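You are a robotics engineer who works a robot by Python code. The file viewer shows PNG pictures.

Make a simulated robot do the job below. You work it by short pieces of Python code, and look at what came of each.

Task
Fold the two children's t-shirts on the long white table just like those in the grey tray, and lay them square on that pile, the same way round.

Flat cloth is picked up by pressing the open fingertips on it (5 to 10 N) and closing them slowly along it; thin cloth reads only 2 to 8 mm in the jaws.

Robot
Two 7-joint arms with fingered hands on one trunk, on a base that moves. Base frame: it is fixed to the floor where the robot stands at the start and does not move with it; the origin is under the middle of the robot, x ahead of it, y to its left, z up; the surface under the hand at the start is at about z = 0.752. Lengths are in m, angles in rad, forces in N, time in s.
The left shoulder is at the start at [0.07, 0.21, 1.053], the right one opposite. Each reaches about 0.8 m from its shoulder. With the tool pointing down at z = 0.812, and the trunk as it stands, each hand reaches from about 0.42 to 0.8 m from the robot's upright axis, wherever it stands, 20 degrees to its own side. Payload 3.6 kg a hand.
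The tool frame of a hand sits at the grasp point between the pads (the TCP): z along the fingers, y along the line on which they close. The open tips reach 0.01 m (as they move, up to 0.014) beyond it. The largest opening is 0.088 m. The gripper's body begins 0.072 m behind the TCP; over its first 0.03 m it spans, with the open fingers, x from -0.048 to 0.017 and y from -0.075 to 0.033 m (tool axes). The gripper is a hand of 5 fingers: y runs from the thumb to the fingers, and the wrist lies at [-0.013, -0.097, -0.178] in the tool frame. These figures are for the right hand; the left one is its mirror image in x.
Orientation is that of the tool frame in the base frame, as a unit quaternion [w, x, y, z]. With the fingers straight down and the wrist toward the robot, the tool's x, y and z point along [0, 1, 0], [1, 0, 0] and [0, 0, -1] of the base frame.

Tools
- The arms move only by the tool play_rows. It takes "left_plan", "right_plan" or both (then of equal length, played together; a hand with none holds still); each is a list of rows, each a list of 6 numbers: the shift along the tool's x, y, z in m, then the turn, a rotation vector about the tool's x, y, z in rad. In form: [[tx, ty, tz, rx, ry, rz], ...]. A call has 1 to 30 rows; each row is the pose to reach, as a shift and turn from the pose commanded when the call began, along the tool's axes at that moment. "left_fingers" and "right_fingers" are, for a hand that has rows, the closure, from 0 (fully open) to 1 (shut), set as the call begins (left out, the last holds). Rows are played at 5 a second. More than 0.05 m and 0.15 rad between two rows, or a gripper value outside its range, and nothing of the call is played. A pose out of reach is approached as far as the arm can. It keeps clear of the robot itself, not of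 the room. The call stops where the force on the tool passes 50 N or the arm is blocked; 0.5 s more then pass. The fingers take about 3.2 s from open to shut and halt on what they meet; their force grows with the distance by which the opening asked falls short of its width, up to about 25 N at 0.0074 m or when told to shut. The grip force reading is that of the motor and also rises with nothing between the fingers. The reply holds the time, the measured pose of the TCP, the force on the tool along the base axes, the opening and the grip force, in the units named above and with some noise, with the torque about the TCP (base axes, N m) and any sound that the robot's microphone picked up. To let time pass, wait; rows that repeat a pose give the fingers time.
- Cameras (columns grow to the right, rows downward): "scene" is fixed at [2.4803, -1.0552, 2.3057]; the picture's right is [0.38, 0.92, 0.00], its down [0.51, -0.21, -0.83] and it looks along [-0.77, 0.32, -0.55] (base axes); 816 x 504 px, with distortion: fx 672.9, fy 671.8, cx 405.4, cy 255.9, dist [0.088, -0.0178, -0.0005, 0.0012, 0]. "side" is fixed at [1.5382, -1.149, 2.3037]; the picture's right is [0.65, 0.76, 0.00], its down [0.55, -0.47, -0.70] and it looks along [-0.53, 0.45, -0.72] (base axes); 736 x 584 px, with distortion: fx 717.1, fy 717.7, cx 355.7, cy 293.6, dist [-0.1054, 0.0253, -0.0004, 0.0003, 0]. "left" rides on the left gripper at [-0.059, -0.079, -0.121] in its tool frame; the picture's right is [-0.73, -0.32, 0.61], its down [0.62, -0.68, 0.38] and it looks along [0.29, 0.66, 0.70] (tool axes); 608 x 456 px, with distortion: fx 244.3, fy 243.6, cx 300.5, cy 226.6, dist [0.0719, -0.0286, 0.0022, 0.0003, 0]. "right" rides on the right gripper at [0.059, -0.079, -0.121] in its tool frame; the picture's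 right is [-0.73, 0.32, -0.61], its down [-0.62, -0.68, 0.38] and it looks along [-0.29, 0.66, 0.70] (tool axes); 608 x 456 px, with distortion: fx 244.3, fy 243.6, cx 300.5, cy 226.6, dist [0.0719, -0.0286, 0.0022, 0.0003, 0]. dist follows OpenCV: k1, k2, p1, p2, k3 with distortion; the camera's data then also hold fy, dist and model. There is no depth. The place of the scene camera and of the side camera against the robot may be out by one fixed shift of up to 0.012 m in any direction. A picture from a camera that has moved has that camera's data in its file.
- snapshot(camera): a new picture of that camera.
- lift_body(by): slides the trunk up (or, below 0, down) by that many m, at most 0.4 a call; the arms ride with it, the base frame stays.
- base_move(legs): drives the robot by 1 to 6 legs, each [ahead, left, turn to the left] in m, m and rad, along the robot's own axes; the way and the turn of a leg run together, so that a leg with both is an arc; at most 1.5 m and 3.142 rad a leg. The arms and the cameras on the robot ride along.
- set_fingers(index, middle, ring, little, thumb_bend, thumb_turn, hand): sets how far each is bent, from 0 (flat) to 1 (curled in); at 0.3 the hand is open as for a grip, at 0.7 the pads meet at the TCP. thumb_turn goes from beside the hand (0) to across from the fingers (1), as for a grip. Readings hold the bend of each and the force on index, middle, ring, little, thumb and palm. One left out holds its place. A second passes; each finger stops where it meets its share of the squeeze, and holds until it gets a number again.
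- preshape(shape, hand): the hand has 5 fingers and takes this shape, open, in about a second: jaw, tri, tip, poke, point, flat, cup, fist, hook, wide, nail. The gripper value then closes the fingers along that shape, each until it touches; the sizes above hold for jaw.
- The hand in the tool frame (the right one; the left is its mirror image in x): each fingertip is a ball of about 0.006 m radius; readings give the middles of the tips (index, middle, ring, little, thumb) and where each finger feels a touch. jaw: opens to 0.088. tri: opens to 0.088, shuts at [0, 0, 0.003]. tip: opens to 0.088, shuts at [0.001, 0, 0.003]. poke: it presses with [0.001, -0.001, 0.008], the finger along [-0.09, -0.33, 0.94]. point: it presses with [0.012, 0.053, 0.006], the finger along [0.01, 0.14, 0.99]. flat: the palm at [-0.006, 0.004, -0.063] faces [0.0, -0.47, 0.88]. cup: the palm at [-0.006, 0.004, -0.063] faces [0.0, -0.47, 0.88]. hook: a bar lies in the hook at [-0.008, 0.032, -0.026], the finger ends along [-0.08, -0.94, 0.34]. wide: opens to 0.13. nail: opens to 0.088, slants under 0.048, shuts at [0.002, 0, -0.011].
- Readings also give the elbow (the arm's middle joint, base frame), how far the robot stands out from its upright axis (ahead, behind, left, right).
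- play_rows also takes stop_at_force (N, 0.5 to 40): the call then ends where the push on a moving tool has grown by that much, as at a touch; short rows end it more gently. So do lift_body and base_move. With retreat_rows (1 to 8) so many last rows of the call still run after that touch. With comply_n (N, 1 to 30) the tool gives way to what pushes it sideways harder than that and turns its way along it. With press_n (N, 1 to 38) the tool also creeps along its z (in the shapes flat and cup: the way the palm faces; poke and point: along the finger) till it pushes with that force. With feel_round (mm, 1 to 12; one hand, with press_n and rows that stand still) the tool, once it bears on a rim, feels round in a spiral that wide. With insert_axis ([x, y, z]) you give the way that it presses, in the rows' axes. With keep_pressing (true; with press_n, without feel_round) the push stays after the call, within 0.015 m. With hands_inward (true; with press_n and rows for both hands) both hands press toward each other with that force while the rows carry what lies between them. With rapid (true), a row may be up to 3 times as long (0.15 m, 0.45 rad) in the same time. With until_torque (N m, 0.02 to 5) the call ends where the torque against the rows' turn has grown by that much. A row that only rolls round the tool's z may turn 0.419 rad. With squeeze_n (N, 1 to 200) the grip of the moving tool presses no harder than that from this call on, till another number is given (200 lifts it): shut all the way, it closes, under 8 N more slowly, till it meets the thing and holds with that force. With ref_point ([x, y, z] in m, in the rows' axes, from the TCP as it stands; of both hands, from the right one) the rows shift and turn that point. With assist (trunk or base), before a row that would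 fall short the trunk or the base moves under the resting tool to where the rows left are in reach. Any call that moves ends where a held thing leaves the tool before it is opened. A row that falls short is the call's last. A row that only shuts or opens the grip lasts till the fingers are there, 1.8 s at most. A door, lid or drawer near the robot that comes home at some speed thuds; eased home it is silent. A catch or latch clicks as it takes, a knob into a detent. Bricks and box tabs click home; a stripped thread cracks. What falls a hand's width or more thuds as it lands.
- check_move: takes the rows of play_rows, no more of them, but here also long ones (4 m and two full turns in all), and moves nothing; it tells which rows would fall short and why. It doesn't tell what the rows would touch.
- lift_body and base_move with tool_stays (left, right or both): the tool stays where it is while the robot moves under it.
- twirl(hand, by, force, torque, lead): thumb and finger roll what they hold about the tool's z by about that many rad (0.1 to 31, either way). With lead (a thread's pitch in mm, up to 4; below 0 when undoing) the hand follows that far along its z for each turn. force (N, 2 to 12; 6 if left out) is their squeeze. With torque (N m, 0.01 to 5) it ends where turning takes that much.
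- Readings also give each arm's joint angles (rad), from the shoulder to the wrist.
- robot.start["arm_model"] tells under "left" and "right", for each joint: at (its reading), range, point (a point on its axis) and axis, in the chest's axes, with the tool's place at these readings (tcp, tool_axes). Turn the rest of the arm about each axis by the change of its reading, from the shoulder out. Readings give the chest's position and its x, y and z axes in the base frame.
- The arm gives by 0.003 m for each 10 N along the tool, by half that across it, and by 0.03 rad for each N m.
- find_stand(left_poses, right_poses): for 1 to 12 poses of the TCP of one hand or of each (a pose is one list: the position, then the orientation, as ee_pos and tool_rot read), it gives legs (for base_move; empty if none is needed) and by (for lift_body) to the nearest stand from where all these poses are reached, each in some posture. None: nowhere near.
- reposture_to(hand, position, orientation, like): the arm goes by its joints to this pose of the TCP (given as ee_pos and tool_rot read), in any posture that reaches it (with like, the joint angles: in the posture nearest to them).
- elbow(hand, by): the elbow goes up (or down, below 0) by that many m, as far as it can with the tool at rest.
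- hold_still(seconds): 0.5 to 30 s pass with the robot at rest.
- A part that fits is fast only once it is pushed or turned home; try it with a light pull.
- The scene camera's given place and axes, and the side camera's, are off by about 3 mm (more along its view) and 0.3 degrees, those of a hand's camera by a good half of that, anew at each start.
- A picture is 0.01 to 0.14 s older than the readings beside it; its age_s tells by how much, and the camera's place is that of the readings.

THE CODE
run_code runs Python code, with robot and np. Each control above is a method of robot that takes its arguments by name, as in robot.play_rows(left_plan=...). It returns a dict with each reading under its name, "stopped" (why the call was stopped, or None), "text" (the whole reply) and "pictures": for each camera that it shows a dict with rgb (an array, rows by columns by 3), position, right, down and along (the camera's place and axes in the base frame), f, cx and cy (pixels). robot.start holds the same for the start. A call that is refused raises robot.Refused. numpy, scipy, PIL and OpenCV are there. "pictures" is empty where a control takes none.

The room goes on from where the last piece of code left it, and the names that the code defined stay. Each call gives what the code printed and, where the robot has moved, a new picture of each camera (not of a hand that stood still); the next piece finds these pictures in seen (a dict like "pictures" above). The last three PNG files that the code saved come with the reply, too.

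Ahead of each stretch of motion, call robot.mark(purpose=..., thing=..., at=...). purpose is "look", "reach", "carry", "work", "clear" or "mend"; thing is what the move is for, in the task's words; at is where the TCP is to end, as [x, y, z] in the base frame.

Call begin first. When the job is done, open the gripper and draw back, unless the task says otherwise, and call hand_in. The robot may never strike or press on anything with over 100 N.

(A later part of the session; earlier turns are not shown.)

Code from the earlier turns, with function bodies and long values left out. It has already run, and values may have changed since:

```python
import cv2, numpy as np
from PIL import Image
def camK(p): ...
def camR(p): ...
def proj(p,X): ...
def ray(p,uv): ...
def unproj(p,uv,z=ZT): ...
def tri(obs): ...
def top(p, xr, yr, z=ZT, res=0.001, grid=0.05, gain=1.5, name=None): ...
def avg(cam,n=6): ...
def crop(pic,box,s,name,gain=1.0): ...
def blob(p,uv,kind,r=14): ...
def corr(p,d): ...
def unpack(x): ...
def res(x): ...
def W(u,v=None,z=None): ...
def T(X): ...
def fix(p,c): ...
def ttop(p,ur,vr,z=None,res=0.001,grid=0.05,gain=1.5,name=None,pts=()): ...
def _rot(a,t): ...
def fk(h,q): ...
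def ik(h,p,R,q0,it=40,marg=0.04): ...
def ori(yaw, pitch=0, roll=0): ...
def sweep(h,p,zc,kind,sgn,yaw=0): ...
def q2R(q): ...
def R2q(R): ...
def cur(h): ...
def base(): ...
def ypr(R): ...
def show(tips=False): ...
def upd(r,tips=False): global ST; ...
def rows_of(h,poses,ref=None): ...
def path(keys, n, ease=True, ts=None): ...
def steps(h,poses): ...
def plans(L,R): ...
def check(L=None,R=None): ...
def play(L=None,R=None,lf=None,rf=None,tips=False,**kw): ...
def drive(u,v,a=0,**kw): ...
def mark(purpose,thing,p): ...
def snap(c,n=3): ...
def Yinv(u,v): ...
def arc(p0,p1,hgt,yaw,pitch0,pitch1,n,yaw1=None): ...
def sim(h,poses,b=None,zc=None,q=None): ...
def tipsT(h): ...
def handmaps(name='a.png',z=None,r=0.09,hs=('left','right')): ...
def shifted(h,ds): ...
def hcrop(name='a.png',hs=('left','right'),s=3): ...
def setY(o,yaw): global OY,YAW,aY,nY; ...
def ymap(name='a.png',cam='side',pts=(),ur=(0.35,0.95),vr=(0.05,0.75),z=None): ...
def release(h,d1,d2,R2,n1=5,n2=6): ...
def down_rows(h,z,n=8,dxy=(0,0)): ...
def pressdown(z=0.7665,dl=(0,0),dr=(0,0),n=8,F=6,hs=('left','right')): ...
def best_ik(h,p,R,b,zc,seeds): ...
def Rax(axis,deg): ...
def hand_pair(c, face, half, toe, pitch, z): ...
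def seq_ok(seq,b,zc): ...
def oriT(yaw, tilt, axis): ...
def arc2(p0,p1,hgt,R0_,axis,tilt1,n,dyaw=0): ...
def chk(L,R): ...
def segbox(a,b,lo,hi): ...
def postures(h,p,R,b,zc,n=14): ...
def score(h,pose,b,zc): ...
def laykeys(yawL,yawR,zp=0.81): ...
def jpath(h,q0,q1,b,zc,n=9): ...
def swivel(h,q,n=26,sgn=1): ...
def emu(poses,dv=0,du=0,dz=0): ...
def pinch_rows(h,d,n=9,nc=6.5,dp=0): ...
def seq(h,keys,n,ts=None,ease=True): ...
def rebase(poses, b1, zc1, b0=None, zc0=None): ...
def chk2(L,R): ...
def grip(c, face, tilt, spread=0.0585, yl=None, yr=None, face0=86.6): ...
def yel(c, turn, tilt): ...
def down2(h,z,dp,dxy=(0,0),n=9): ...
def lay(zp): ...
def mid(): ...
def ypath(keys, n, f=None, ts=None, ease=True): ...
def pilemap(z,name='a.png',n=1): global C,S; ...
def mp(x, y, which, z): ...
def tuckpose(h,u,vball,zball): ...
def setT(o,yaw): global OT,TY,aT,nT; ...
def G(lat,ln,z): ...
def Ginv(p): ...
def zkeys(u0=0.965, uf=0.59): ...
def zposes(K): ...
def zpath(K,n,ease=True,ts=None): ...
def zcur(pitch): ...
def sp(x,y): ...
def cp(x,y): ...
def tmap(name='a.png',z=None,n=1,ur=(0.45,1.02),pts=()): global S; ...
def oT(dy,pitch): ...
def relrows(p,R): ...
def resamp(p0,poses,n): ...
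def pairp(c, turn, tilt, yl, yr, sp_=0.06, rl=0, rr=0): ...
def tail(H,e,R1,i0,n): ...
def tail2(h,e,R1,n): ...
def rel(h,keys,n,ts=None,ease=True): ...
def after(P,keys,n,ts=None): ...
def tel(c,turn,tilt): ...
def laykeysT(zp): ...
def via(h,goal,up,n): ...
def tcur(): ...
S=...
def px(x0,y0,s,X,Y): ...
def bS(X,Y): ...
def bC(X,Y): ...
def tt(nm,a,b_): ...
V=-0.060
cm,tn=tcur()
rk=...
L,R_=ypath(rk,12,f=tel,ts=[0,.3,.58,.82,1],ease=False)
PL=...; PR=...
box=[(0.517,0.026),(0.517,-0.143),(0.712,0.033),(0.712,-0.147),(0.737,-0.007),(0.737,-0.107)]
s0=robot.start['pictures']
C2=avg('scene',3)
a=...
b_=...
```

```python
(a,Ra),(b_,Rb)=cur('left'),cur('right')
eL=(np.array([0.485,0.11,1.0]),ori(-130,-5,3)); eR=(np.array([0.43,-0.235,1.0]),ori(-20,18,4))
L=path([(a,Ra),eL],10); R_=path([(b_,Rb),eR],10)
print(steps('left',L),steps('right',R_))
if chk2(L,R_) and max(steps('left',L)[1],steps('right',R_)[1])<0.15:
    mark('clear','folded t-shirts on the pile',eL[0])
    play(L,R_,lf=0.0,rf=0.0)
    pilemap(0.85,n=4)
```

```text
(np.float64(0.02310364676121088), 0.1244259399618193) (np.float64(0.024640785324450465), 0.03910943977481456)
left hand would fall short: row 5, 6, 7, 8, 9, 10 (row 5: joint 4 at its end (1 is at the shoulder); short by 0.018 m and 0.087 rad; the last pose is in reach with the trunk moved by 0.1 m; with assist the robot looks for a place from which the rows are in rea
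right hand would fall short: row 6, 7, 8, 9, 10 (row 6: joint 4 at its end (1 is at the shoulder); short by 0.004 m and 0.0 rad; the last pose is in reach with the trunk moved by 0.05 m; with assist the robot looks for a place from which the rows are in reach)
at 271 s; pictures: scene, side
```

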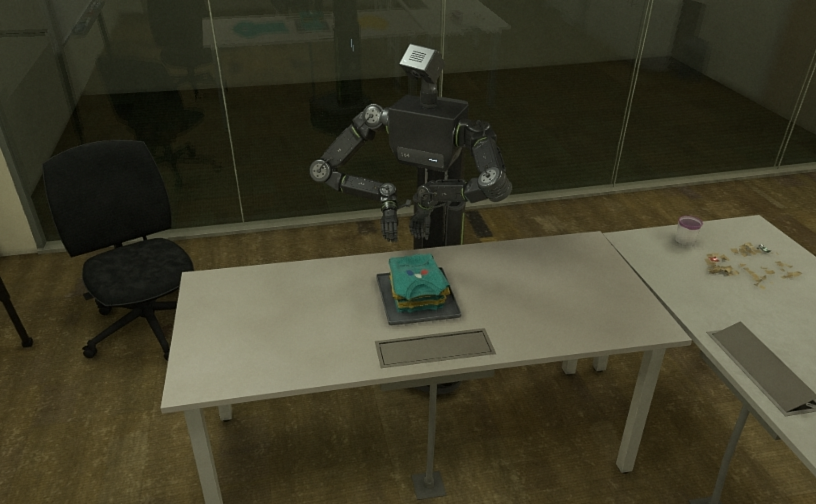

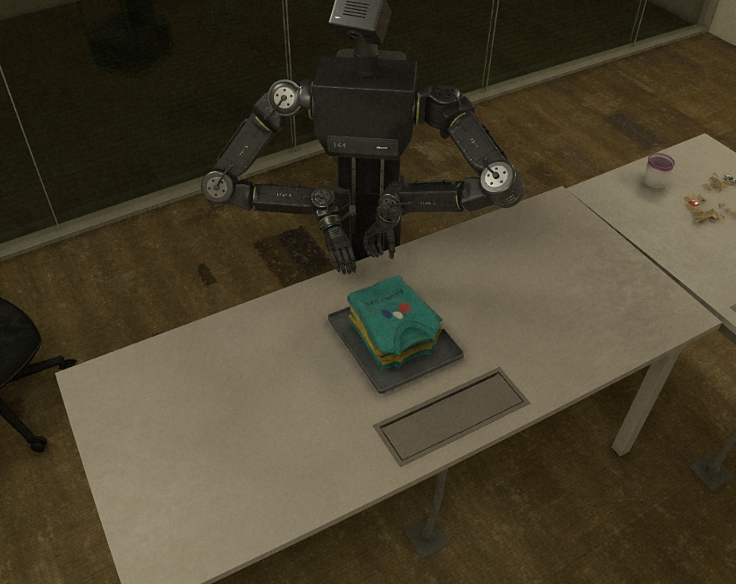

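```python
for cand in [((0.575,0.20,0.955),(-140,-15,4),(0.44,-0.29,0.965),(-22,20,4)),((0.60,0.21,0.95),(-145,-18,5),(0.45,-0.30,0.96),(-22,20,4))]:
    eL=(np.array(cand[0]),ori(*cand[1])); eR=(np.array(cand[2]),ori(*cand[3]))
    L=path([(a,Ra),eL],11); R_=path([(b_,Rb),eR],11)
    print(steps('left',L),steps('right',R_))
    if chk2(L,R_):
        mark('clear','folded t-shirts on the pile',eL[0])
        play(L,R_,lf=0.0,rf=0.0)
        pilemap(0.85,n=4)
        break
```

```text
(np.float64(0.03552074342808717), 0.08071861540218365) (np.float64(0.027962963464445535), 0.03611966337769458)
every row is in reach
t 274.5 stopped None base [ 0.197  0.085 -0.605] chest z 1.2821
  left [0.5748 0.2003 0.9544] [-139.9  -14.8    3.9] F [0.5, -1.1, -0.3] open 0.0825 grip 0.1 [0.0, 0.0, 0.0, 0.0, 0.1, 0.0] q [1.536, 1.742, -2.101, 2.412, 1.511, -0.997, -1.293]
  right [ 0.44   -0.2895  0.9648] [-22.1  20.1   4. ] F [-0.7, 0.1, 1.3] open 0.0876 grip 0.1 [0.0, 0.1, 0.1, 0.0, 0.0, 0.0] q [0.785, 1.222, -1.541, 2.407, -0.197, -0.953, 1.559]
["left joints allow a turn about the tool's z of: [1.571, -0.524]", "right joints allow a turn about the tool's z of: [0.349, -1.047]"]
at 275 s; pictures: scene, right, left, side, a.png, b.png
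```

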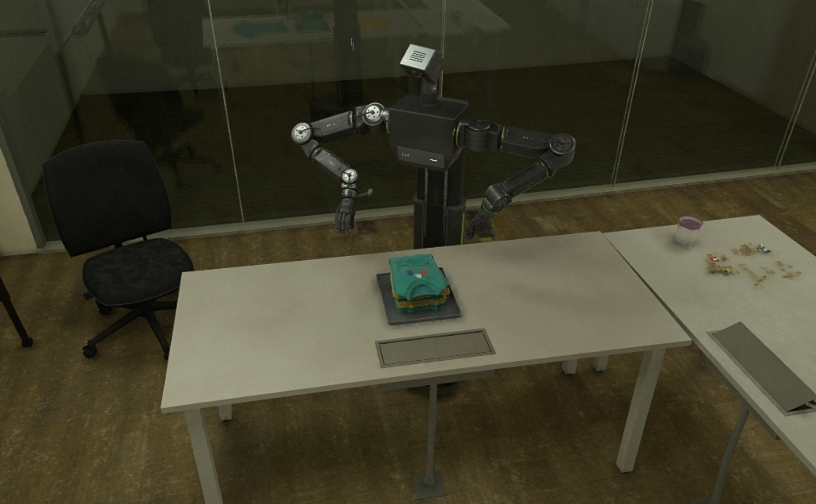

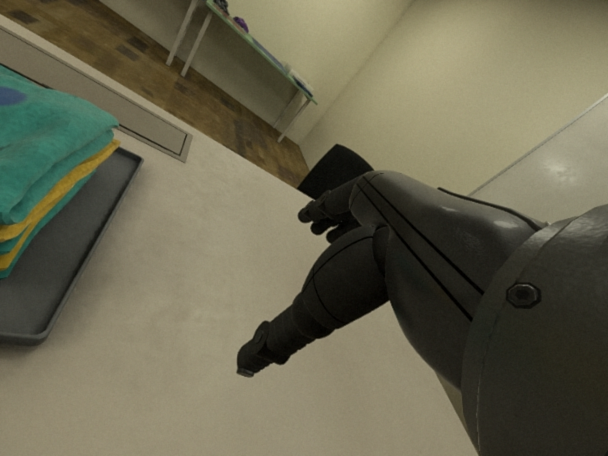

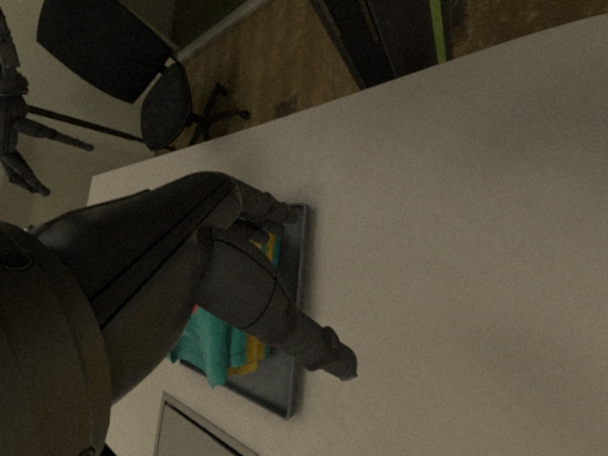

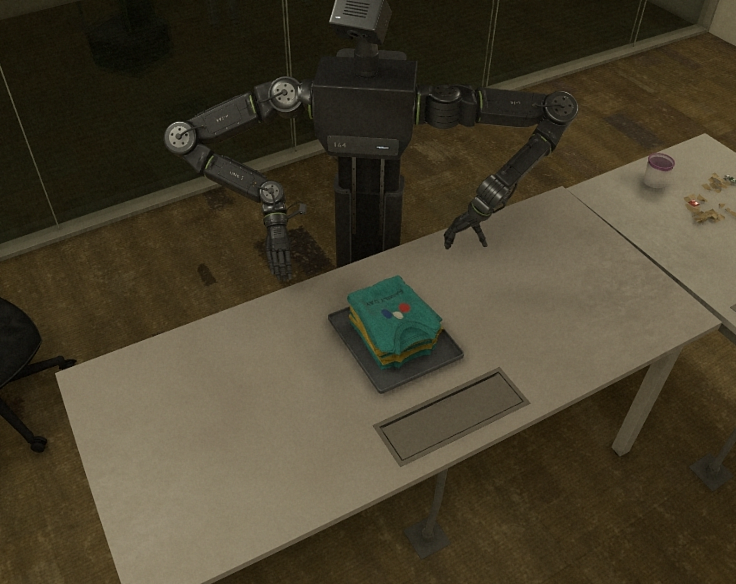

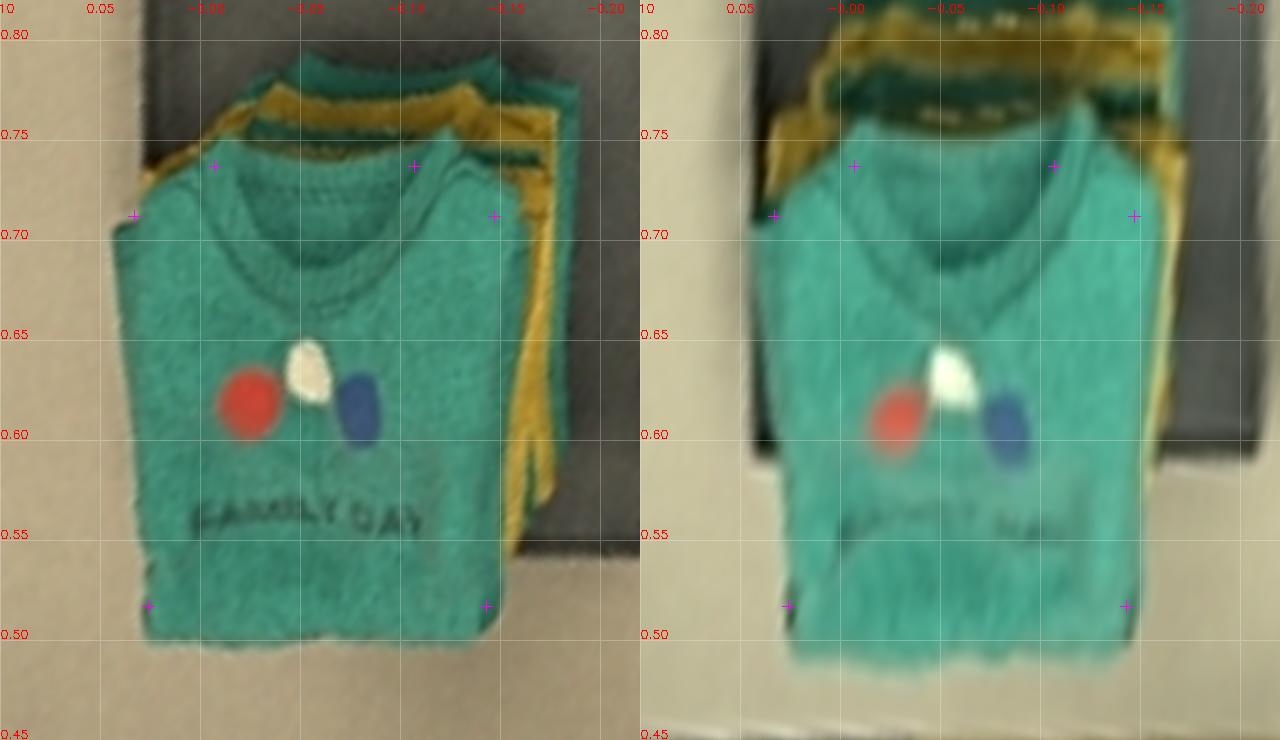

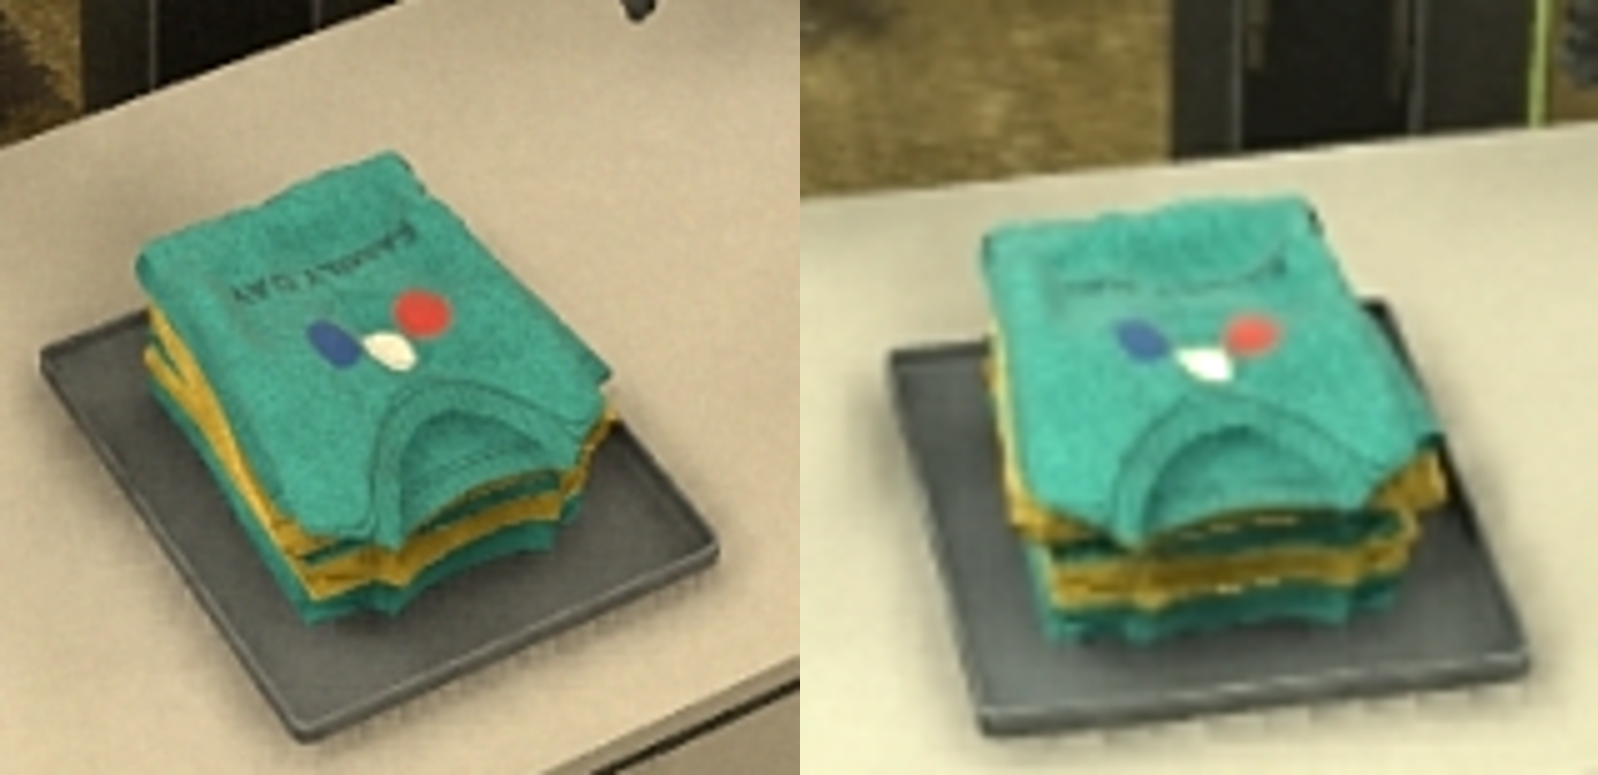

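Request:
hand_in()

```text
Handed in.
```

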